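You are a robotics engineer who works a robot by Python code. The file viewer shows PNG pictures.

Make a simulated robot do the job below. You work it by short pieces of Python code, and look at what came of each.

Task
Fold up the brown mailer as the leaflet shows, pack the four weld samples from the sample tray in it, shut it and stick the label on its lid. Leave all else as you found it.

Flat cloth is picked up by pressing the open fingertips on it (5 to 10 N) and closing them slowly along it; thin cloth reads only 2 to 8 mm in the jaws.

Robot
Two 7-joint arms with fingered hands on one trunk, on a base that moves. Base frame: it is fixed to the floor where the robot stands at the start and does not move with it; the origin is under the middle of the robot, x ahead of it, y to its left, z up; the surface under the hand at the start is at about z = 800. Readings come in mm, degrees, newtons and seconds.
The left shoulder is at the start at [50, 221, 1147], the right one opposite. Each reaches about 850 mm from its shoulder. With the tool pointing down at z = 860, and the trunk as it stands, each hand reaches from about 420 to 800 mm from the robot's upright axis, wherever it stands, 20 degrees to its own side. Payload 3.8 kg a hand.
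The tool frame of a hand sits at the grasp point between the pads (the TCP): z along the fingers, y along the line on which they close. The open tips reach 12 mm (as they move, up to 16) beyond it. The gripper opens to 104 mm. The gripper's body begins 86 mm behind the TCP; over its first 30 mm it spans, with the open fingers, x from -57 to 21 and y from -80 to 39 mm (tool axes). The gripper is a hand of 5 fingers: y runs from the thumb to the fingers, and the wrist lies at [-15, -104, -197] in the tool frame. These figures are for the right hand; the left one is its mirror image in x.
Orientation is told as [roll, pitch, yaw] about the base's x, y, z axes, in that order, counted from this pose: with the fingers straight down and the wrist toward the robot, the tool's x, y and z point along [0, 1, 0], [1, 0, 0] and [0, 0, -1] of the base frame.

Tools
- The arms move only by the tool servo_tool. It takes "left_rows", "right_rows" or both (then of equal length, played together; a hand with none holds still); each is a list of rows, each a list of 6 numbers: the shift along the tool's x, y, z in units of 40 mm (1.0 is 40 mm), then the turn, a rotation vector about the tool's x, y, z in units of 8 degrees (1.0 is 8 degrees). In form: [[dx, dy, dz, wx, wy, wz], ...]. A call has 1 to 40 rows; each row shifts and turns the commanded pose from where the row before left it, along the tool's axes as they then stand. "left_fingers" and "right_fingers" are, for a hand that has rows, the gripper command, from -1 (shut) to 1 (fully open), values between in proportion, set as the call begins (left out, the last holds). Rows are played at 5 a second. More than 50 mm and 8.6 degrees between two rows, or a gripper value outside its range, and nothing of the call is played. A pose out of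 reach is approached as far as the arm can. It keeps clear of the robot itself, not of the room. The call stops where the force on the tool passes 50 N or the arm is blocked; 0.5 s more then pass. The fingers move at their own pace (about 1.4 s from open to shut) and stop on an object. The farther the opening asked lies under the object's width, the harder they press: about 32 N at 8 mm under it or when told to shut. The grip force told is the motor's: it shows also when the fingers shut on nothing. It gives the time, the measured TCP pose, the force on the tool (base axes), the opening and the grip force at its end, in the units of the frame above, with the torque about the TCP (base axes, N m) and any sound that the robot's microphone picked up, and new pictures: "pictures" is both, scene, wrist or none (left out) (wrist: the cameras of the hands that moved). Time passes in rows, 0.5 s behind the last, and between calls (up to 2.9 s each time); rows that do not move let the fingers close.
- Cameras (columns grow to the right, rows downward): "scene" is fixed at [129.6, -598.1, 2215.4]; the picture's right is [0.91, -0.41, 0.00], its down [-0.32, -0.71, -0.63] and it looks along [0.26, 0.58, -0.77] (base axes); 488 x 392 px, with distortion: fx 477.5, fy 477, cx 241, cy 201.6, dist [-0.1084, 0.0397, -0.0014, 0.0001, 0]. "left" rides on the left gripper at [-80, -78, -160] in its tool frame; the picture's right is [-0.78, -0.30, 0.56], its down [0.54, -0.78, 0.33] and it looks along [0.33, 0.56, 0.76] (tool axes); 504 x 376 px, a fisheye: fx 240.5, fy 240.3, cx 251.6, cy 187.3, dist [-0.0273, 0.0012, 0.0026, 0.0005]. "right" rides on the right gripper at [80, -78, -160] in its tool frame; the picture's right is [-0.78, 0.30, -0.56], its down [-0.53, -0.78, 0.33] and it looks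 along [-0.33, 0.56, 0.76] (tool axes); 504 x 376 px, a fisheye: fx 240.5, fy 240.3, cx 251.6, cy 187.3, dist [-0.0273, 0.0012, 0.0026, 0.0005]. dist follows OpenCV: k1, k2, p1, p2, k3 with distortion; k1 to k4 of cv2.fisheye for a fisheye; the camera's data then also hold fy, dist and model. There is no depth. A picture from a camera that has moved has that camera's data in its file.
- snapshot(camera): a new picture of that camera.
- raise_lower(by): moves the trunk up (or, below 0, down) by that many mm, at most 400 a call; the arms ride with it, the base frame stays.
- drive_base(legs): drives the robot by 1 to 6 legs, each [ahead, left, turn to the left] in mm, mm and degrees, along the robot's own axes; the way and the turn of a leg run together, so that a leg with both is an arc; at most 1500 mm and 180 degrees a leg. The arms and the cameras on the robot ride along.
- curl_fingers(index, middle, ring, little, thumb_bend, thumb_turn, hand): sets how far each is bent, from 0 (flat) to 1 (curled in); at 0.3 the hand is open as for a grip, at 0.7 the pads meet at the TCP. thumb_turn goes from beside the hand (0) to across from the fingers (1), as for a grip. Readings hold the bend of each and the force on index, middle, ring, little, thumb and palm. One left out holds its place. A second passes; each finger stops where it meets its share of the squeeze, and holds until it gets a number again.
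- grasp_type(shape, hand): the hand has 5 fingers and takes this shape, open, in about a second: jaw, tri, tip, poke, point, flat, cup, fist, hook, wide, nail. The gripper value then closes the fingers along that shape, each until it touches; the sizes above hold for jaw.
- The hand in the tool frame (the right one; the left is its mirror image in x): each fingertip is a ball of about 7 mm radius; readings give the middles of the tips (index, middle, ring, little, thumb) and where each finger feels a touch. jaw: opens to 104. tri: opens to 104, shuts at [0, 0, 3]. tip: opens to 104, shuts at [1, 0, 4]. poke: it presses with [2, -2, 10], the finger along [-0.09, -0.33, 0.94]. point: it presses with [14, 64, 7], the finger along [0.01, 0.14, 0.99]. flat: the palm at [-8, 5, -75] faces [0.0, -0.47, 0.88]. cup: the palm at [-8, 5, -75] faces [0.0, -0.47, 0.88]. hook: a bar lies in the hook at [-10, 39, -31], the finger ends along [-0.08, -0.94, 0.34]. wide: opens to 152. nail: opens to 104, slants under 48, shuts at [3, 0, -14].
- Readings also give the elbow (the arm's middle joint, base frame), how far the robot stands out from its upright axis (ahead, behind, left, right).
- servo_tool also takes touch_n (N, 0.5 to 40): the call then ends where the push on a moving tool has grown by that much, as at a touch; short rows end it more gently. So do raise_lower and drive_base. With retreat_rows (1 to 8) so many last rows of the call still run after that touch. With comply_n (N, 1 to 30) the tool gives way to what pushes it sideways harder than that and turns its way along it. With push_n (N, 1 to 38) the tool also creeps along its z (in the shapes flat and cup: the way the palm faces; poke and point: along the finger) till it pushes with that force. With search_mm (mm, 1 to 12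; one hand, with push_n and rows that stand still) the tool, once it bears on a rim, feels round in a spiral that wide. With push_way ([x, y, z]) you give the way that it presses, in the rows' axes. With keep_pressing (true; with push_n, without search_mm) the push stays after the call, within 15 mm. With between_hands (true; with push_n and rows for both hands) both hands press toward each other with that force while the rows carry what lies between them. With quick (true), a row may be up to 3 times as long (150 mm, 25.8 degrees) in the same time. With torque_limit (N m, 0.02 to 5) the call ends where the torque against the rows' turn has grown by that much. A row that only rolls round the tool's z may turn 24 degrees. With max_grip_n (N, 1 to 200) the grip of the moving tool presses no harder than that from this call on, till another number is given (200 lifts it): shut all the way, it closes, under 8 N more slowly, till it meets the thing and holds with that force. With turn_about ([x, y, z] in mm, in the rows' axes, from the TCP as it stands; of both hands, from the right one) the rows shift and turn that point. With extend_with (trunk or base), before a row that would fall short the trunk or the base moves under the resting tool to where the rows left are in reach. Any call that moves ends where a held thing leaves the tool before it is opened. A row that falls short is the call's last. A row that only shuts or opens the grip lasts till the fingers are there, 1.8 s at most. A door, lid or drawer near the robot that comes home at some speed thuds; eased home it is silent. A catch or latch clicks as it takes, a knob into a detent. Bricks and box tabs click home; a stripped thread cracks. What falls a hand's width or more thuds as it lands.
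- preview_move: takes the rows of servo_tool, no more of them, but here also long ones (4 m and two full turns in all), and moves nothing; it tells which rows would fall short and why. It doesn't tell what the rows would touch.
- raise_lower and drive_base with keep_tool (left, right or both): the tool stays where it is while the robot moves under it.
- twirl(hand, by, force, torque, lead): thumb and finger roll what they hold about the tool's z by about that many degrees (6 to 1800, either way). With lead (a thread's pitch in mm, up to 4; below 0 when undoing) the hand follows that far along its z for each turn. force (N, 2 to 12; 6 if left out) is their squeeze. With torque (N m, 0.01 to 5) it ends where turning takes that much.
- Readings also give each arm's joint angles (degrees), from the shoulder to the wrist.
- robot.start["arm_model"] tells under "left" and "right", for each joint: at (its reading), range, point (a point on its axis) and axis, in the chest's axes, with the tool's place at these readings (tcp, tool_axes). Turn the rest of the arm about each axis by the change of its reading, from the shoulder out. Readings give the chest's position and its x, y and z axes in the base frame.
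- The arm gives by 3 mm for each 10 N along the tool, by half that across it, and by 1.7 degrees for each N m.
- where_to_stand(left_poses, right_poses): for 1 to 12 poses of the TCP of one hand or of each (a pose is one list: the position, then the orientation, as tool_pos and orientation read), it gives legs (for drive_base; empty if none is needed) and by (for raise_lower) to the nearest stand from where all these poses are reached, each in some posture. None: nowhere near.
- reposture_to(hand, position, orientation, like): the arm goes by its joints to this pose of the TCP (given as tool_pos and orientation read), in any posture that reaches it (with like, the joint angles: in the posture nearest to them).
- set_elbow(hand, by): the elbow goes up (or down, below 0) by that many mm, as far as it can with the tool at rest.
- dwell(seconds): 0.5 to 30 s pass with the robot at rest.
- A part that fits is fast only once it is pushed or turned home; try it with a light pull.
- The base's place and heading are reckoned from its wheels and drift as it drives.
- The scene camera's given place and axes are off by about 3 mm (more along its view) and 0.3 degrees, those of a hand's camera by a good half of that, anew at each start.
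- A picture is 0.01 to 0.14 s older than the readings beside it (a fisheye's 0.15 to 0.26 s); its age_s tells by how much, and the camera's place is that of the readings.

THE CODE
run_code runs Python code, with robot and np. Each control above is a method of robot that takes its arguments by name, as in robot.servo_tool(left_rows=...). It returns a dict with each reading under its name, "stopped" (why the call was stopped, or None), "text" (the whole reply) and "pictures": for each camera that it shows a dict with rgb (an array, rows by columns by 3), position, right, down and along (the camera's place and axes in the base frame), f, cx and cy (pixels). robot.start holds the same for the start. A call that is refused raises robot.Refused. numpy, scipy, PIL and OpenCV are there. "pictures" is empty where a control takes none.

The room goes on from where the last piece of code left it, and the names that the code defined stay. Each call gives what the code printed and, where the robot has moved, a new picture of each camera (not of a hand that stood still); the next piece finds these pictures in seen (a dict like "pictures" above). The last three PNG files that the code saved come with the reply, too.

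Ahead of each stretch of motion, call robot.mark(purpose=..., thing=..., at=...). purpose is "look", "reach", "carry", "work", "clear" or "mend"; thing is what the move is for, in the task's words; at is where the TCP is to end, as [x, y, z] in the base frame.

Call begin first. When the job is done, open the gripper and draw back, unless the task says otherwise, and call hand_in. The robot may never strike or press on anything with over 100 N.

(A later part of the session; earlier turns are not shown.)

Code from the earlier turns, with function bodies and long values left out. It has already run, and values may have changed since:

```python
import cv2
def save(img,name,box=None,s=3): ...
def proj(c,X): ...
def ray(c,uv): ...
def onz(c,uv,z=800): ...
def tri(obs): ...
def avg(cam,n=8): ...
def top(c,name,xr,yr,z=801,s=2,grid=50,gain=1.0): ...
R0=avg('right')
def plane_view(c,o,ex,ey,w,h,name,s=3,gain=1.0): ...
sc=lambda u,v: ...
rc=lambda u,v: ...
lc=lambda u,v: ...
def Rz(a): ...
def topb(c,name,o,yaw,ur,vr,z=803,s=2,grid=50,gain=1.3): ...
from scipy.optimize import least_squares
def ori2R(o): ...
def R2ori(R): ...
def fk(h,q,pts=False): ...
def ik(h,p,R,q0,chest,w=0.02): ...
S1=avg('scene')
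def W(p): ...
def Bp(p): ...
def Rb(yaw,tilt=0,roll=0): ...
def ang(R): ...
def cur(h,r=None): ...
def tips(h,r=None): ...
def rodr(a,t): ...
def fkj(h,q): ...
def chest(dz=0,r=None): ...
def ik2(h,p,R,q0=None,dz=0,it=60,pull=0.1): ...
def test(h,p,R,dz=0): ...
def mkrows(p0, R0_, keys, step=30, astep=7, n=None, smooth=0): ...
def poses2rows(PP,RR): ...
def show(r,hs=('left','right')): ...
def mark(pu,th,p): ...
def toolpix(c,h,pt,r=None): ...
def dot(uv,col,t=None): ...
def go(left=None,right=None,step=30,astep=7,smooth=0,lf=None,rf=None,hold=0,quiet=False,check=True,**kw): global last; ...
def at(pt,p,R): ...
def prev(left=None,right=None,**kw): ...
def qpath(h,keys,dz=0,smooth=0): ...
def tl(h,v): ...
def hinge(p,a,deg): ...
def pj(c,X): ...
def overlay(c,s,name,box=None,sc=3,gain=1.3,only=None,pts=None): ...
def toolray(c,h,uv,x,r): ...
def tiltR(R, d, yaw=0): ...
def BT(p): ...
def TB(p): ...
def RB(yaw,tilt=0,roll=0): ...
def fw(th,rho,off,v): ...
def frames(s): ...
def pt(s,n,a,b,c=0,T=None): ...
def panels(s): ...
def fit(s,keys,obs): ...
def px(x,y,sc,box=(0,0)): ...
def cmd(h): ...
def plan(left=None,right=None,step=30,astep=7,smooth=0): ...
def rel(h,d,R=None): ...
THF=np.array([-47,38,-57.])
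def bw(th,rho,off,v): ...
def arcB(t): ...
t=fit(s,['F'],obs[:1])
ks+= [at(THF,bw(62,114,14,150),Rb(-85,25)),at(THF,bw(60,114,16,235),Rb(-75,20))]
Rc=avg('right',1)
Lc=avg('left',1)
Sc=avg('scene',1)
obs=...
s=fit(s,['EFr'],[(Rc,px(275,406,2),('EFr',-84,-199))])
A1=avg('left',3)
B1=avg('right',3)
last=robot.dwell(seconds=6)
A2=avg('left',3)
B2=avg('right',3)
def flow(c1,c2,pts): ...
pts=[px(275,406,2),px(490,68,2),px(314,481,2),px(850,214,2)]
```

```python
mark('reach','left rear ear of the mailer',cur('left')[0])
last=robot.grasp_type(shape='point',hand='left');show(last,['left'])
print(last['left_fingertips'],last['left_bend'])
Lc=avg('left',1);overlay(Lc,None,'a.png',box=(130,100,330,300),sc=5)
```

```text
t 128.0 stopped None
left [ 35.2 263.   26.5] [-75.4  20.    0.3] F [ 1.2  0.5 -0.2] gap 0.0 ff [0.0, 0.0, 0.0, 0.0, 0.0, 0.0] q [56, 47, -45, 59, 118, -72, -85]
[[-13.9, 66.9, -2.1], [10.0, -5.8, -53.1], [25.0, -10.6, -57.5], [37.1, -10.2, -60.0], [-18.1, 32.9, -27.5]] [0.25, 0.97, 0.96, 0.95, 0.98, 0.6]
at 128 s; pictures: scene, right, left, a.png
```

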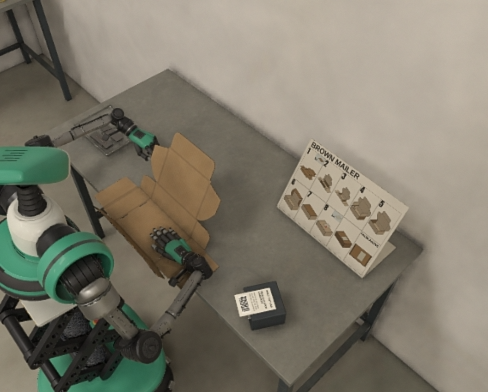

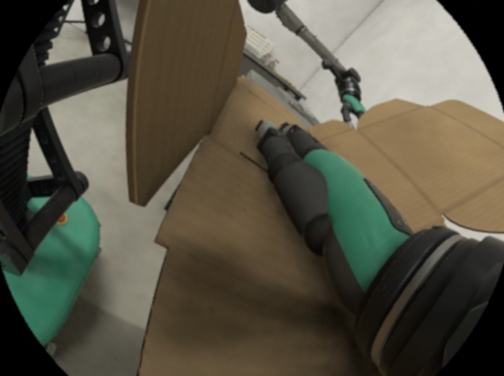

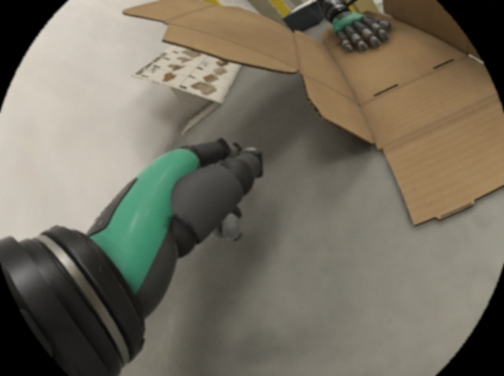

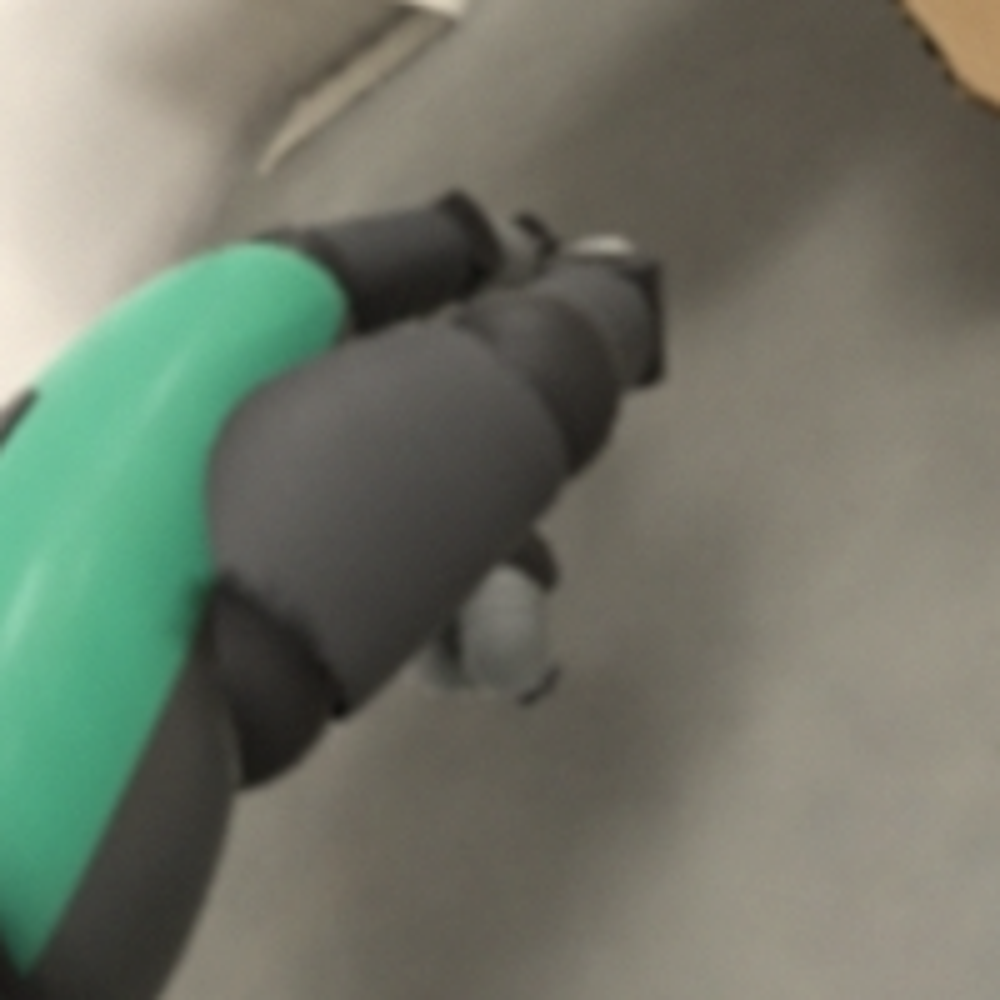

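```python
MCP=np.array([(14,24,-70),(-6,25,-69),(-26,23,-70),(-46,18,-74)],float);FL=[88,96,88,72]
def handsph(h,ft):
    ft=np.array(ft,float)*([1,1,1] if h=='right' else [-1,1,1]);S=[]
    for i in range(4):
        m=MCP[i];t=ft[i];d=t-m;D=np.linalg.norm(d);L=FL[i]*np.array([.5,.28,.22])
        # equal bend at both outer joints
        best=None
        for b in np.radians(np.arange(0,115,2)):
            e=L[0]+L[1]*np.exp(1j*b)+L[2]*np.exp(1j*b*1.8)
            if best is None or abs(abs(e)-D)<best[0]: best=(abs(abs(e)-D),b,e)
        _,b,e=best;a0=np.angle(d[1]+1j*d[2])-np.angle(e)
        j1=L[0]*np.exp(1j*a0);j2=j1+L[1]*np.exp(1j*(a0+b))
        J1=m+[d[0]*.5,j1.real,j1.imag];J2=m+[d[0]*.8,j2.real,j2.imag];n='imrl'[i]
        S+=[(n+'0',m,12),(n+'p',(m+J1)/2,9.5),(n+'1',J1,9.5),(n+'m',(J1+J2)/2,8),(n+'2',J2,8),(n+'t',t,7)]
    b=np.array([8,-22,-92.]);t=ft[4];d=t-b;D=np.linalg.norm(d);u=d/D
    out=np.array([.45,-1,.2]) if t[1]<10 else np.array([1,-.6,.4]);out-=u*(out@u);out/=np.linalg.norm(out);bul=np.sqrt(max(0,112**2-D**2))*.38
    S+=[('t0',b,18),('ta',b+d*.25+out*bul*.5,17),('t1',b+d*.5+out*bul*.9,12),('tp',b+d*.68+out*bul,9),('t2',b+d*.83+out*bul*.9,9.5),('tt',t,7.5)]
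    for x in (8,-17,-42): S+=[('palm',(x,6,-86),16),('palm',(x*.8-3,-14,-100),17)]
    S+=[('flange',(-15,-45,-122),38),('flange2',(-15,-71,-153),38),('wrist',(-15,-104,-197),45),('cam',(80,-78,-160),22),('brk',(45,-88,-178),10)]
    N=[x[0] for x in S];C=np.array([x[1] for x in S],float)*([1,1,1] if h=='right' else [-1,1,1]);r=np.array([x[2] for x in S],float)
    return N,C,r
def pdist(C,Pn):
    n=np.cross(Pn[1]-Pn[0],Pn[-1]-Pn[0]);n/=np.linalg.norm(n);e1=(Pn[1]-Pn[0]);e1/=np.linalg.norm(e1);e2=np.cross(n,e1)
    poly=np.c_[(Pn-Pn[0])@e1,(Pn-Pn[0])@e2].astype(np.float32);q=np.c_[(C-Pn[0])@e1,(C-Pn[0])@e2];hh=(C-Pn[0])@n
    dd=np.array([max(0,-cv2.pointPolygonTest(poly,(float(a),float(b)),True)) for a,b in q]);return np.hypot(dd,hh)-1.7
def clash(h,pose,st,ft=None,lim=4,skip=()):
    N,C,r=handsph(h,last[h+'_fingertips'] if ft is None else ft);C=pose[0]+C@pose[1].T;out=[]
    for n,Pn in panels(st).items():
        if n.startswith('slot') or n in skip: continue
        d=pdist(C,Pn)-r;i=d.argmin()
        if d[i]<lim: out.append('%s/%s %.0f'%(n,N[i],d[i]))
    d=np.where(C[:,0]>-205-r,C[:,2]-r,99);i=d.argmin()
    if d[i]<lim: out.append('table/%s %.0f'%(N[i],d[i]))
    return out
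def hh(pl,pr,fl=None,fr=None):
    N,C,r=handsph('left',last['left_fingertips'] if fl is None else fl);C=pl[0]+C@pl[1].T
    N2,C2,r2=handsph('right',last['right_fingertips'] if fr is None else fr);C2=pr[0]+C2@pr[1].T
    D=np.linalg.norm(C[:,None]-C2[None],axis=2)-r[:,None]-r2[None];i,j=np.unravel_index(D.argmin(),D.shape);return N[i],N2[j],round(D.min())
IXP=np.array([-14,65.5,-1.])
def earpt(name,e,rho,d,off=8.7,st=None):
    t=dict(st or s);t[name]=e;sg=1 if name[-1]=='l' else -1;fb=1 if name[1]=='B' else -1
    return pt(t,name,fb*(81+rho),sg*(121+d),-off),t
def earpose(name,e,yaw,tilt,rho=48,d=58,off=8.7,ix=None,st=None):
    p,t=earpt(name,e,rho,d,off,st);return at(IXP if ix is None else ix,p,RB(yaw,tilt)),t
EB=[(-8,-80,30,60,16),(0,-80,30,60,8.7)]+[(e,-80+e*0.2,30-e*0.08,58,8.7) for e in range(14,141,14)]
for e,y,tl_,d,off in EB:
    po,t=earpose('EBl',e,y,tl_,d=d,off=off);print(e,TB(po[0]+po[1]@IXP).round(),clash('left',po,t),hh(po,cur('right')))
```

```text
-8 [126. 178.  31.] ['EBl/i2 -6'] ('it', 'rt', 214)
0 [113. 181.  38.] ['EBl/i2 -7'] ('it', 'rt', 212)
14 [101. 179.  46.] ['EBl/i2 -9'] ('it', 'mt', 207)
28 [ 89. 176.  53.] ['EBl/i2 -8'] ('it', 'mt', 200)
42 [ 78. 170.  59.] ['EBl/i2 -6'] ('it', 'mt', 192)
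56 [ 68. 161.  65.] ['EBl/i2 -3'] ('it', 'mt', 182)
70 [ 61. 149.  69.] ['EBl/it -1'] ('it', 'mt', 170)
84 [ 57. 136.  72.] ['EBl/it -1'] ('it', 'mt', 158)
98 [ 55. 122.  73.] ['EBl/it -1'] ('it', 'mt', 146)
112 [ 57. 107.  72.] ['EBl/it -1'] ('it', 'mt', 135)
126 [61. 94. 70.] ['EBl/it -0'] ('it', 'mt', 124)
140 [68. 82. 65.] ['EBl/it -0'] ('it', 'rt', 116)
at 128 s; pictures: none, as the robot has not moved
```

```python
def chk(h,keys,st,skip=(),lim=3,step=20,ft=None,start=None):
    rows,PP,RR=mkrows(*(start or cur(h)),keys,step=step);o='right' if h=='left' else 'left';m=(999,)
    for p,R in zip(PP,RR):
        c=clash(h,(p,R),st,ft=ft,lim=lim,skip=skip)
        if c: print('  ',TB(p).round(),ang(R),c)
        x=hh((p,R),cur(o),fl=ft) if h=='left' else hh(cur(o),(p,R),fr=ft)
        if x[2]<m[0]: m=(x[2],x)
    print('  nearest to other hand',m[1])
k0=[earpose('EBl',-10,-80,30,d=60,off=18)[0]]
chk('left',k0,s)
kk=[earpose('EBl',e,-80+e*0.2,30-e*0.08,d=58,off=8.7+max(0,70-e)*0.1)[0]+(13,) for e in range(0,131,10)]
prev(left=k0+kk)
mark('work','left rear ear of the mailer',kk[-1][0])
go(left=k0+kk,step=22)
go(left=[earpose('EBl',e,-54,19.6)[0] for e in (135,140,145,150)],step=4,touch_n=3)
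print(TB(tips('left')[0]).round(1),last['left_fingertips'][0])
Rc=avg('right',1);Lc=avg('left',1)
overlay(Rc,dict(s,EBl=140),'a.png',sc=2.5,only=['EBl','B']);overlay(Lc,dict(s,EBl=140),'b.png',sc=2.5,only=['EBl','B'])
```

```text
[134. 235.  -5.] [-80.7  30.   -0. ] ['EBl/im 1']
  nearest to other hand ('it', 'rt', 214)
16 rows: every row is in reach
t 131.9 stopped None
left [-122.6  146.9   47. ] [-54.9  19.7   0. ] F [-0.7  0.4  0.8] gap 96.1 ff [0.5, 0.0, 0.0, 0.0, 0.0, 0.0] q [28, 78, -46, 126, 86, -22, -24]
t 133.7 stopped None
left [-109.6  132.2   38.4] [-54.5  19.5  -0.3] F [-0.3  0.1  1.2] gap 0.2 ff [0.6, 0.0, 0.1, 0.0, 0.1, 0.0] q [30, 72, -46, 124, 79, -25, -18]
[74.8 76.1 61. ] [-13.8, 64.9, -0.9]
at 134 s; pictures: scene, right, left, a.png, b.png
```

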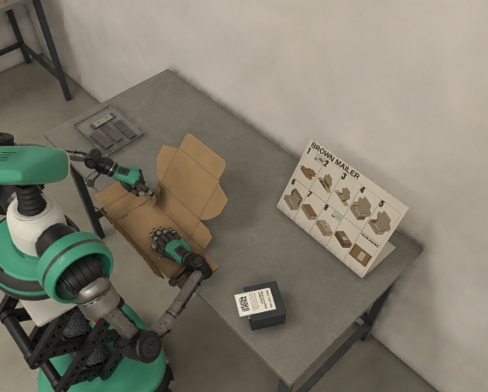

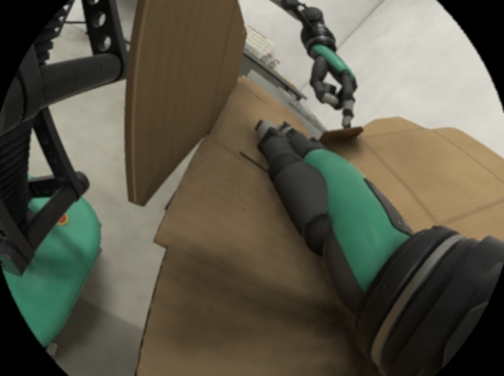

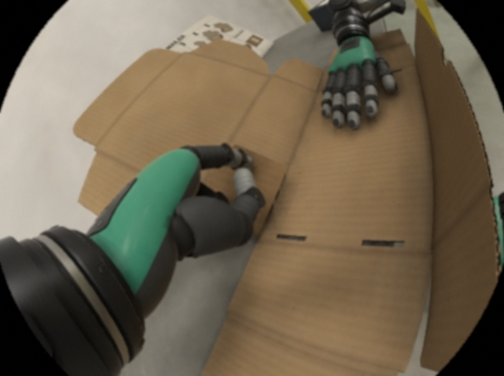

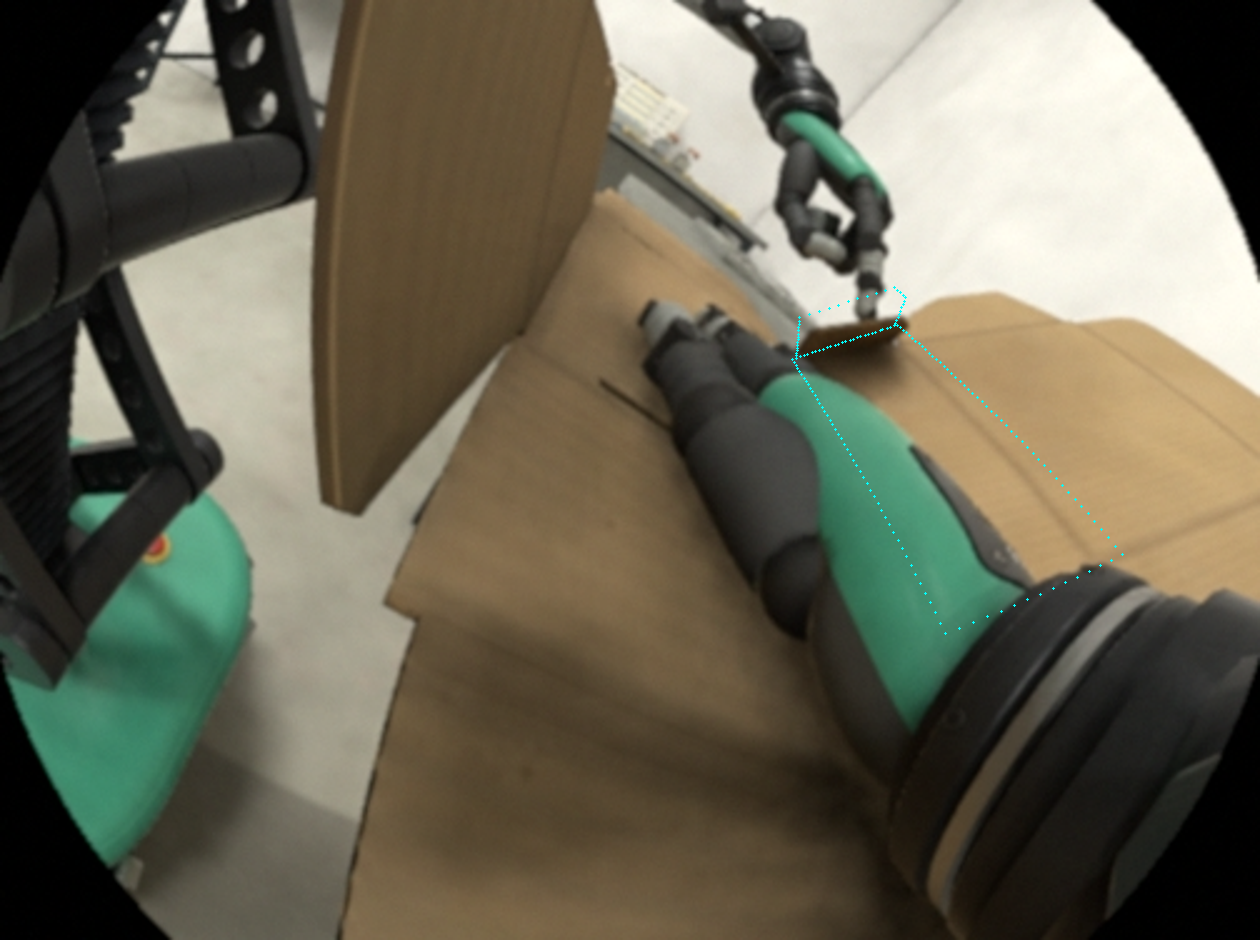

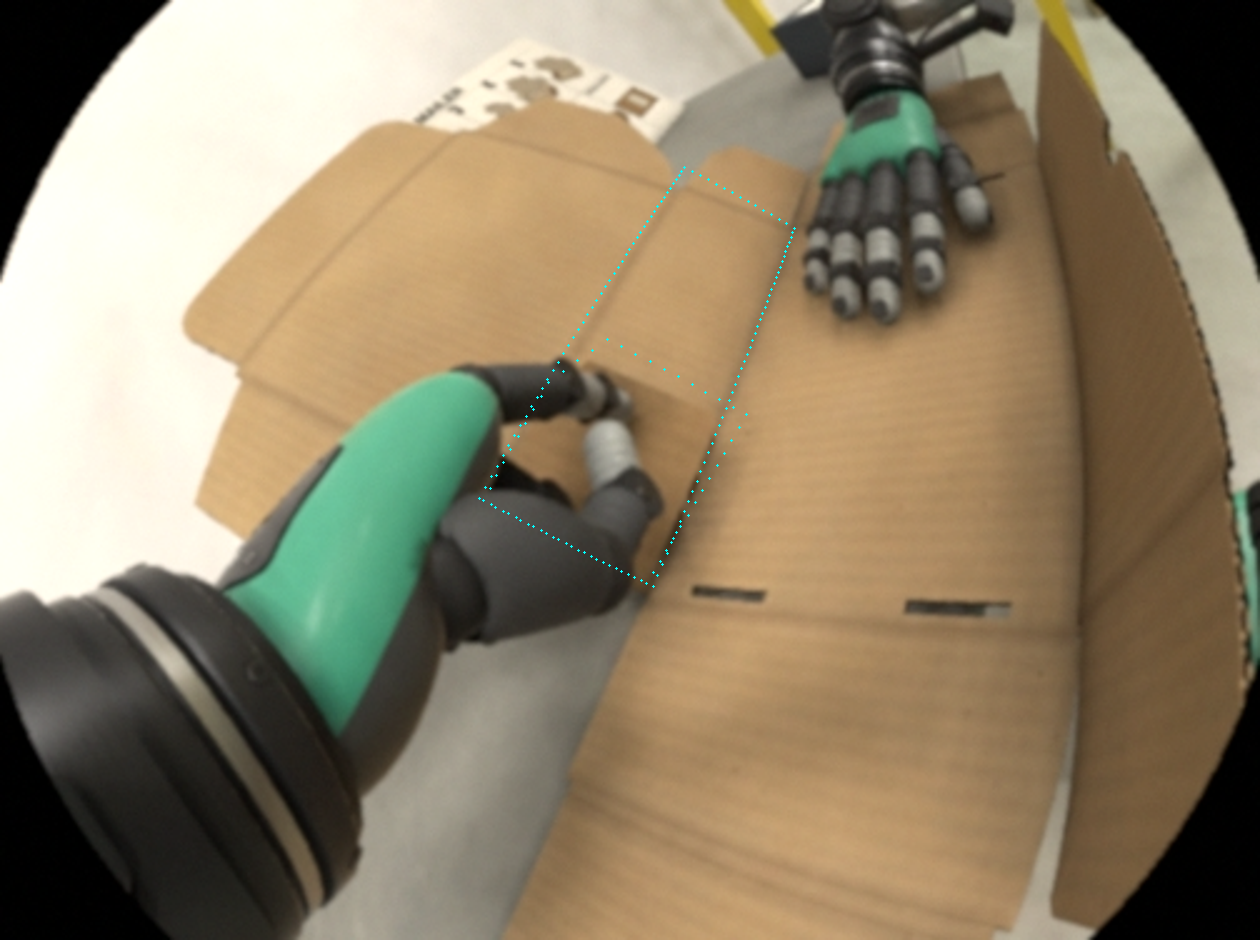

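```python
s['B']=56;s['EBl']=78;s['EFl']=-6
k1=[earpose('EBl',e,-60,20,off=o)[0] for e,o in ((130,10),(105,11),(80,13),(60,18))]
k2=[at(IXP,BT((10,195,72)),RB(-70,24)),at(IXP,BT((-70,228,60)),RB(-80,28)),at(IXP,BT((-122,216,42)),RB(-85,30)),earpose('EFl',-8,-85,30,d=60,off=18)[0]]
chk('left',k2,s,start=k1[-1])
for e in range(0,151,15):
    po,t=earpose('EFl',e,-85,30-e*0.08);print(e,TB(po[0]+po[1]@IXP).round(),clash('left',po,t),hh(po,cur('right')))
kk=[earpose('EFl',e,-85,30-e*0.08,off=8.7+max(0,70-e)*0.1)[0]+(13,) for e in range(0,151,10)]
prev(left=k1+k2+kk)
```

```text
[-115.  254.    4.] [-85.7  30.    0. ] ['EFl/i2 2']
   [-116.  235.    0.] [-85.7  30.    0. ] ['EFl/im 2']
  nearest to other hand ('it', 'mt', 188)
0 [-109.  179.   41.] ['EFl/i2 -8'] ('it', 'it', 210)
15 [-96. 179.  48.] ['EFl/i2 -6'] ('it', 'it', 206)
30 [-82. 176.  54.] ['EFl/i2 -4'] ('it', 'mt', 199)
45 [-70. 168.  60.] ['EFl/i2 -1'] ('it', 'mt', 189)
60 [-60. 158.  65.] ['EFl/it 0'] ('it', 'mt', 177)
75 [-53. 144.  68.] ['EFl/it 1'] ('it', 'mt', 164)
90 [-49. 130.  70.] ['EFl/it 1'] ('it', 'mt', 151)
105 [-49. 114.  70.] ['EFl/it 1'] ('it', 'mt', 137)
120 [-52. 100.  68.] ['EFl/it 0'] ('it', 'mt', 126)
135 [-59.  86.  65.] ['EFl/it 0'] ('it', 'it', 115)
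150 [-68.  75.  61.] ['EFl/it 0'] ('it', 'it', 107)
25 rows: every row is in reach
at 134 s; pictures: scene
```

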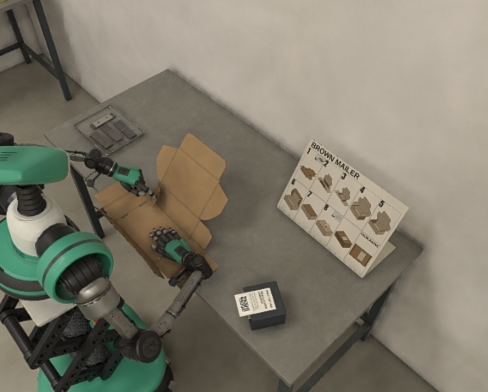

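```python
mark('reach','left front ear of the mailer',k2[-1][0])
go(left=k1+k2,step=22,smooth=1)
Rc=avg('right',1);Lc=avg('left',1);Sc=avg('scene',2)
overlay(Rc,s,'a.png',sc=2.5,only=['EBl','B']);overlay(Lc,s,'b.png',sc=2.5,only=['EBl','B','F','EFl']);overlay(Sc,s,'c.png',box=(70,110,270,310),sc=5,only=['EBl','B','F','EFl'])
```

```text
t 137.3 stopped None
left [-274.8  236.7    0. ] [-85.7  29.9   0.3] F [-0.2 -0.3 -0.8] gap 0.2 ff [0.0, 0.0, 0.1, 0.0, 0.0, 0.0] q [50, 96, -88, 116, 164, -51, -128]
at 137 s; pictures: scene, left, a.png, b.png, c.png
```

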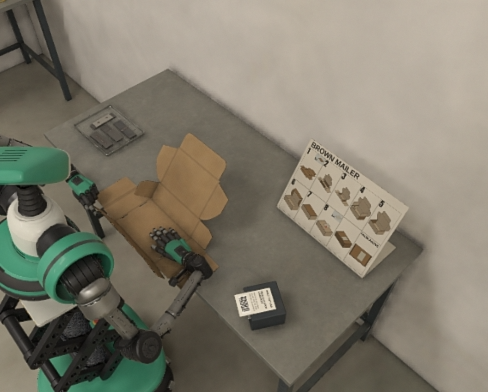

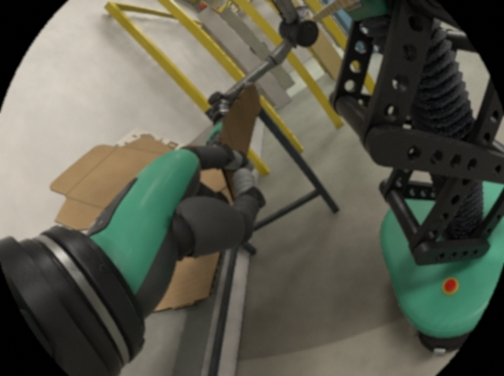

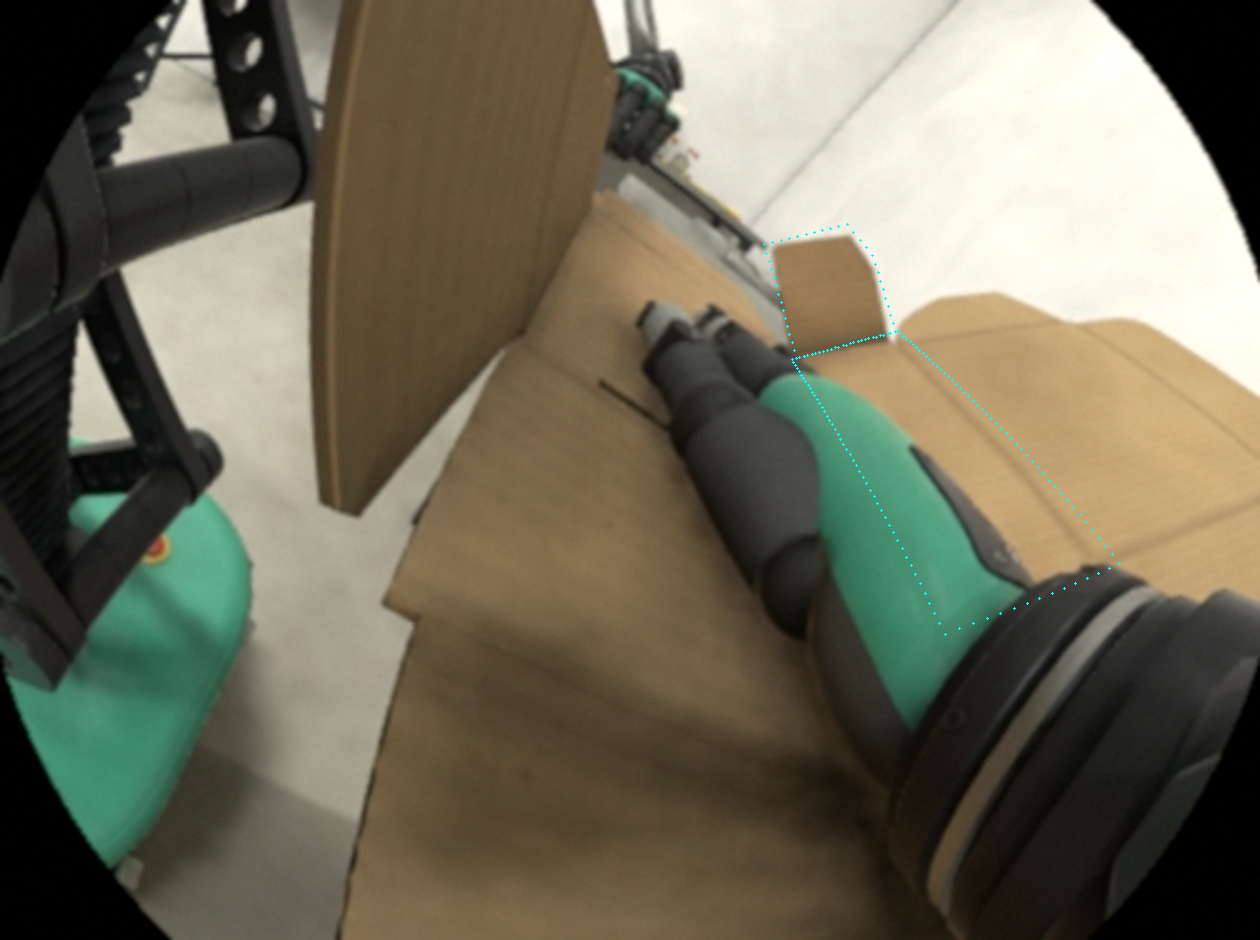

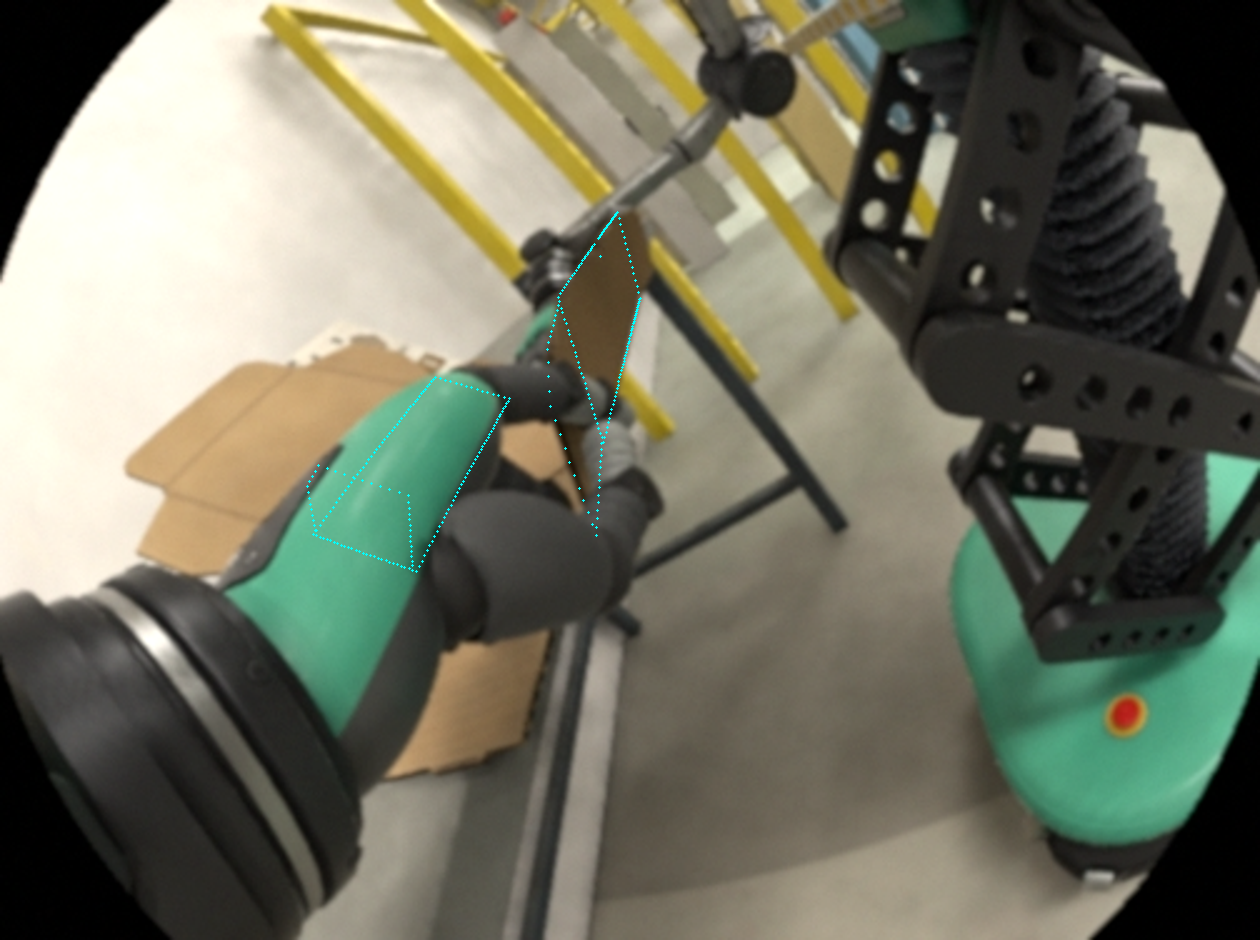

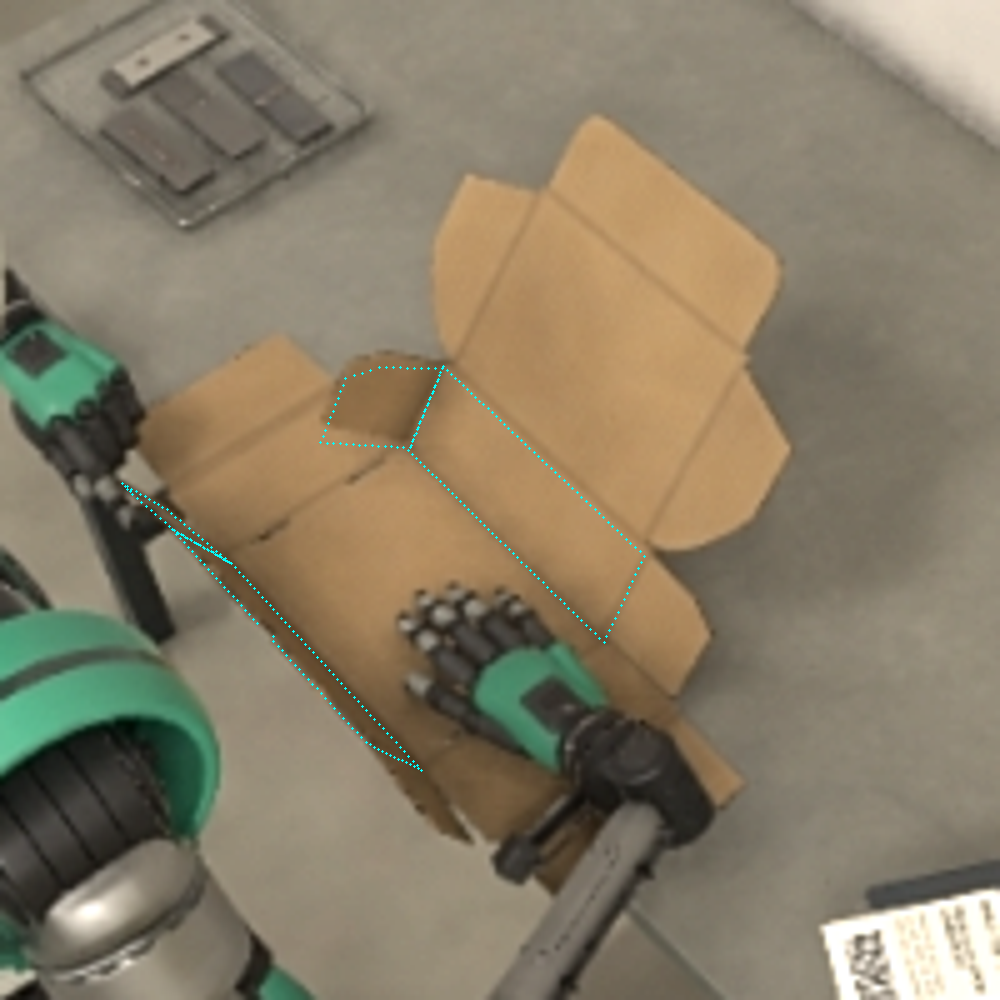

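```python
obs=[(Rc,px(775,247,2.5),('EBl',84,199)),(Rc,px(851,236,2.5),('EBl',142,199)),(Sc,px(545,190,5,(70,110)),('L',318,114)),(Sc,px(745,358,5,(70,110)),('L',318,-114)),(Sc,px(326,432,5,(70,110)),('EBl',84,199))]
s=fit(s,['B','EBl'],obs)
kk=[earpose('EFl',e,-85,30-e*0.08,off=8.7+max(0,70-e)*0.1)[0]+(13,) for e in range(0,141,10)]
mark('work','left front ear of the mailer',kk[-1][0])
go(left=kk,step=22)
go(left=[earpose('EFl',e,-85,18.8)[0] for e in (145,150,155,161)],step=4,touch_n=3)
Rc=avg('right',1);Lc=avg('left',1)
overlay(Rc,dict(s,EFl=160),'a.png',sc=2.5,only=['EFl','F']);overlay(Lc,dict(s,EFl=160),'b.png',sc=2.5,only=['EFl','F'])
```

```text
{'B': 49.9, 'EBl': 68.3} res [-0.8, -0.8, 1.2, -0.7, -0.3, 0.4, -0.0, 1.1, -1.4, -1.5]
t 140.4 stopped None
left [-212.6  143.6   38.9] [-85.9  18.5  -0.1] F [0.4 0.7 1.1] gap 0.2 ff [0.7, 0.1, 0.1, 0.0, 0.1, 0.0] q [61, 84, -82, 126, 129, -38, -78]
t 142.1 stopped None
left [-227.6  131.9   32.8] [-85.3  19.    0.4] F [0.5 0.3 1. ] gap 95.9 ff [0.6, 0.1, 0.1, 0.0, 0.1, 0.0] q [60, 84, -83, 129, 127, -34, -78]
at 142 s; pictures: scene, left, a.png, b.png
```

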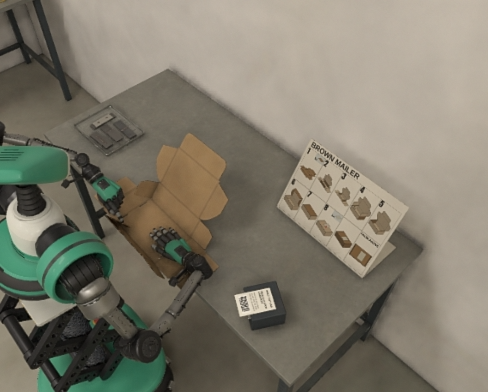

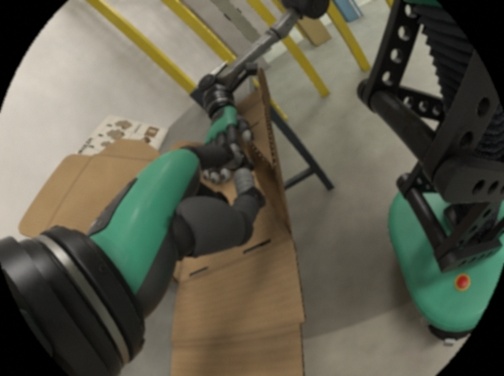

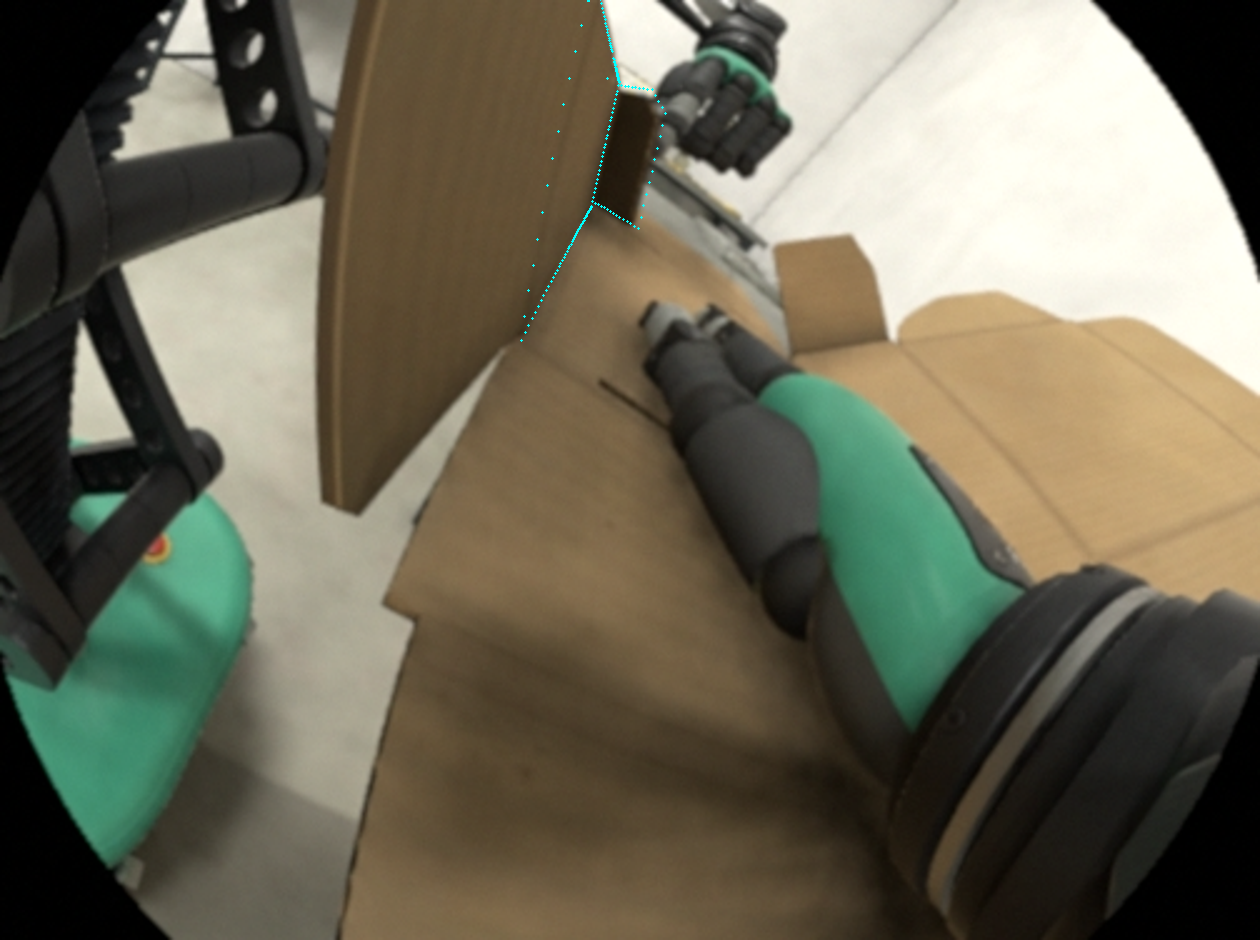

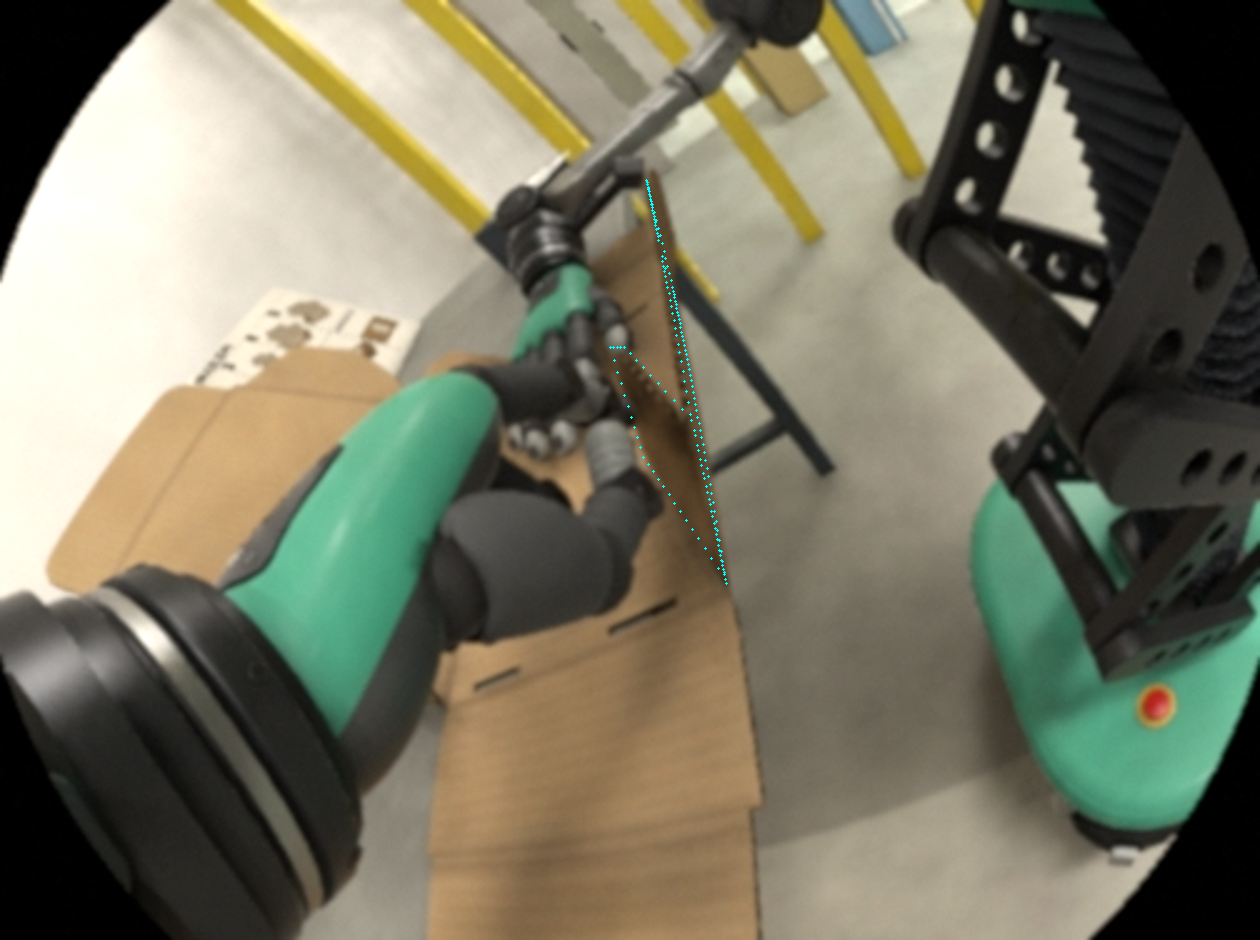

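```python
go(left=[earpose('EFl',e,-85,18.8)[0] for e in (166,172)],step=4,touch_n=2.5)
s['EFl']=80
k1=[earpose('EFl',e,-85,19,off=o)[0] for e,o in ((145,10),(120,11),(95,13),(75,16))]
pL=BT((0,50,0));RHL=RB(-84,1)
k1+=[at(IXP,BT((-35,152,115)),RB(-85,12)),(pL+[0,20,128],RHL)]
chk('left',k1[3:],s,start=k1[3])
IXPR=IXP*[-1,1,1]
p,R=cur('right')
kr=[(p+[0,0,25],R,12),(p+[15,-90,75],RB(85,26)),(BT((50,-290,30)),RB(80,26))]
chk('right',kr,s)
prev(left=k1,right=kr)
```

```text
t 143.2 stopped None
left [-239.1  127.8   30.6] [-86.1  19.1  -0.1] F [ 0.3 -0.4  0. ] gap 0.0 ff [0.5, 0.0, 0.1, 0.0, 0.0, 0.0] q [59, 84, -83, 130, 126, -34, -78]
  nearest to other hand ('it', 'm2', 105)
   [-11. -99. -59.] [88.5 27.7  1.9] ['base/t1 -14', 'Sr/ta -14', 'str/flange -13', 'Ir/flange -10', 'table/ta -11']
   [-11. -99. -47.] [88.5 27.7  1.9] ['base/t1 -2', 'Sr/ta -2', 'str/flange -1', 'Ir/flange 1', 'table/ta 1']
  nearest to other hand ('it', 'it', 100)
11 rows: every row is in reach
at 143 s; pictures: scene, left
```

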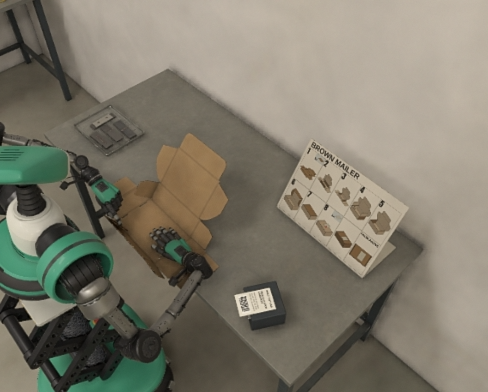

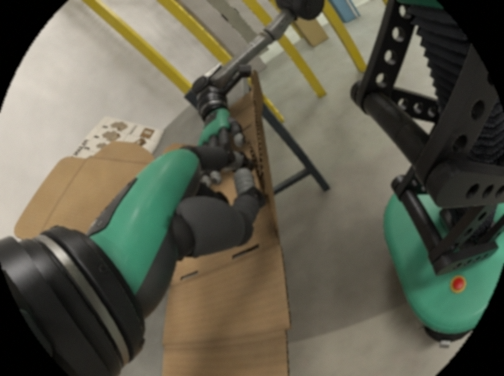

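```python
overlay(S1,None,'a.png',box=(225,270,305,340),sc=12);overlay(R0,None,'b.png',box=(105,250,255,376),sc=8)
```

```text
at 143 s; pictures: a.png, b.png
```

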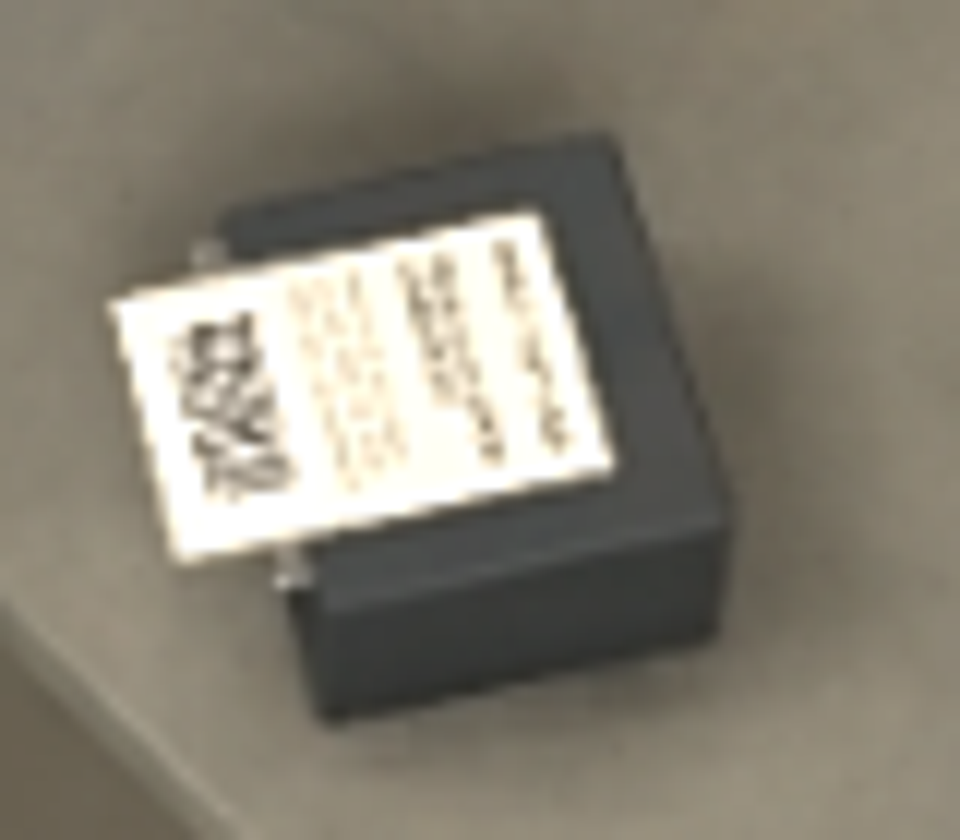

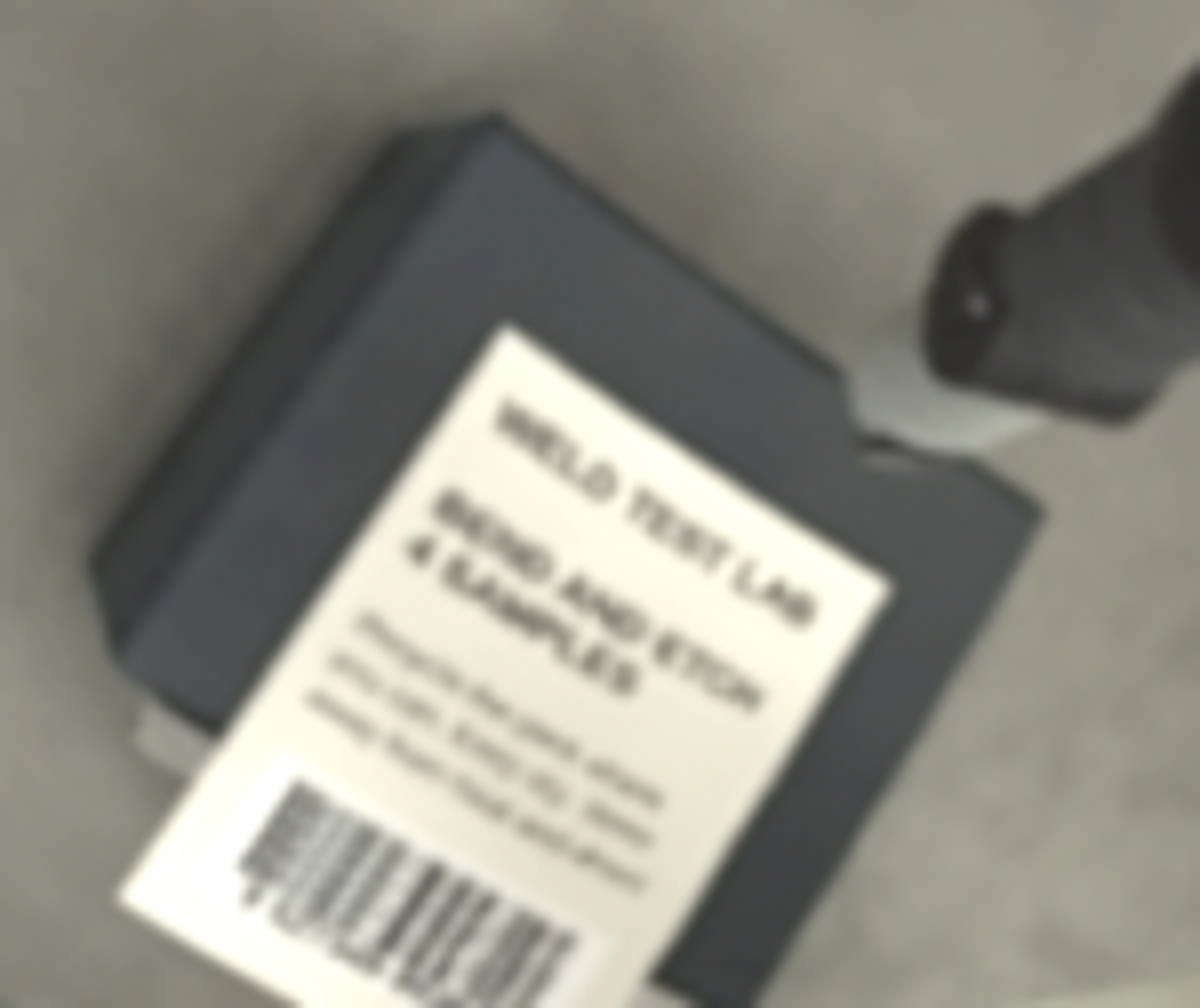

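```python
def trib(obs):
    f=lambda X:np.concatenate([pj(c,X)-uv for c,uv in obs]);r=least_squares(f,[-100,0,50.]);return r.x.round(1),r.fun.round(1)
b1=(225,270);b2=(105,250)
for n,a,b in [('lab far left',(540,212),(505,322)),('lab far right',(614,468),(893,585)),('lab near left',(108,303),(120,897)),('blk far left',(607,130),(497,115)),('blk far right',(728,515),(1045,512)),('blk near left',(222,215),(118,660))]:
    print(n,*trib([(S1,px(*a,12,b1)),(R0,px(*b,8,b2))]))
```

```text
lab far left [ -48.5 -485.2   77. ] [-0.5  0.1  0.1 -0.2]
lab far right [ -86.9 -551.1   76.6] [-0.4  0.1  0.1 -0.1]
lab near left [-147.  -429.7   75.4] [ 0.7  0.2 -0.3  0.2]
blk far left [ -17.5 -480.9   78. ] [-0.2  0.1  0.  -0.1]
blk far right [ -74.3 -579.9   74.6] [-0.4  0.1  0.1 -0.1]
blk near left [-108.4 -429.7   76.3] [ 0.2  0.  -0.1  0.1]
at 143 s; pictures: none, as the robot has not moved
```

```python
_clash=clash
def clash(h,pose,st,ft=None,lim=4,skip=()):
    out=_clash(h,pose,st,ft,lim,skip)
    N,C,r=handsph(h,last[h+'_fingertips'] if ft is None else ft);C=pose[0]+C@pose[1].T
    for n,c,yaw,hw in (('disp',np.array([-107,-498,38.]),-29.5,np.array([72,57,39.])),('tray',np.array([22,575,10.]),0,np.array([100,137,12.]))):
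        q=np.abs((C-c)@Rz(yaw))-hw;d=np.linalg.norm(np.maximum(q,0),axis=1)-r;i=d.argmin()
        if d[i]<lim+5: out.append('%s/%s %.0f'%(n,N[i],d[i]))
    return out
p,R=cur('right')
kr=[(p+[0,0,25],R,12),(p+[10,-80,70],RB(85,25)),(BT((55,-275,35)),RB(75,22))]
chk('right',kr[1:],s,start=kr[0])
mark('clear','left front ear of the mailer',k1[-1][0])
go(left=k1,right=kr,step=22,smooth=1)
last=robot.grasp_type(shape='jaw',hand='left')
last=robot.grasp_type(shape='point',hand='right')
Rc=avg('right',1);Lc=avg('left',1);Sc=avg('scene',2)
overlay(Rc,s,'a.png',sc=2.5);overlay(Lc,s,'b.png',sc=2.5);overlay(Sc,s,'c.png',box=(70,110,270,310),sc=5)
```

```text
Traceback (most recent call last):
  File "code62", line 12, in <module>
    chk('right',kr[1:],s,start=kr[0])
    ~~~^^^^^^^^^^^^^^^^^^^^^^^^^^^^^^
  File "code55", line 3, in chk
    rows,PP,RR=mkrows(*(start or cur(h)),keys,step=step);o='right' if h=='left' else 'left';m=(999,)
               ~~~~~~^^^^^^^^^^^^^^^^^^^^^^^^^^^^^^^^^^^
TypeError: mkrows() got multiple values for argument 'step'
at 143 s; pictures: none, as the robot has not moved
```

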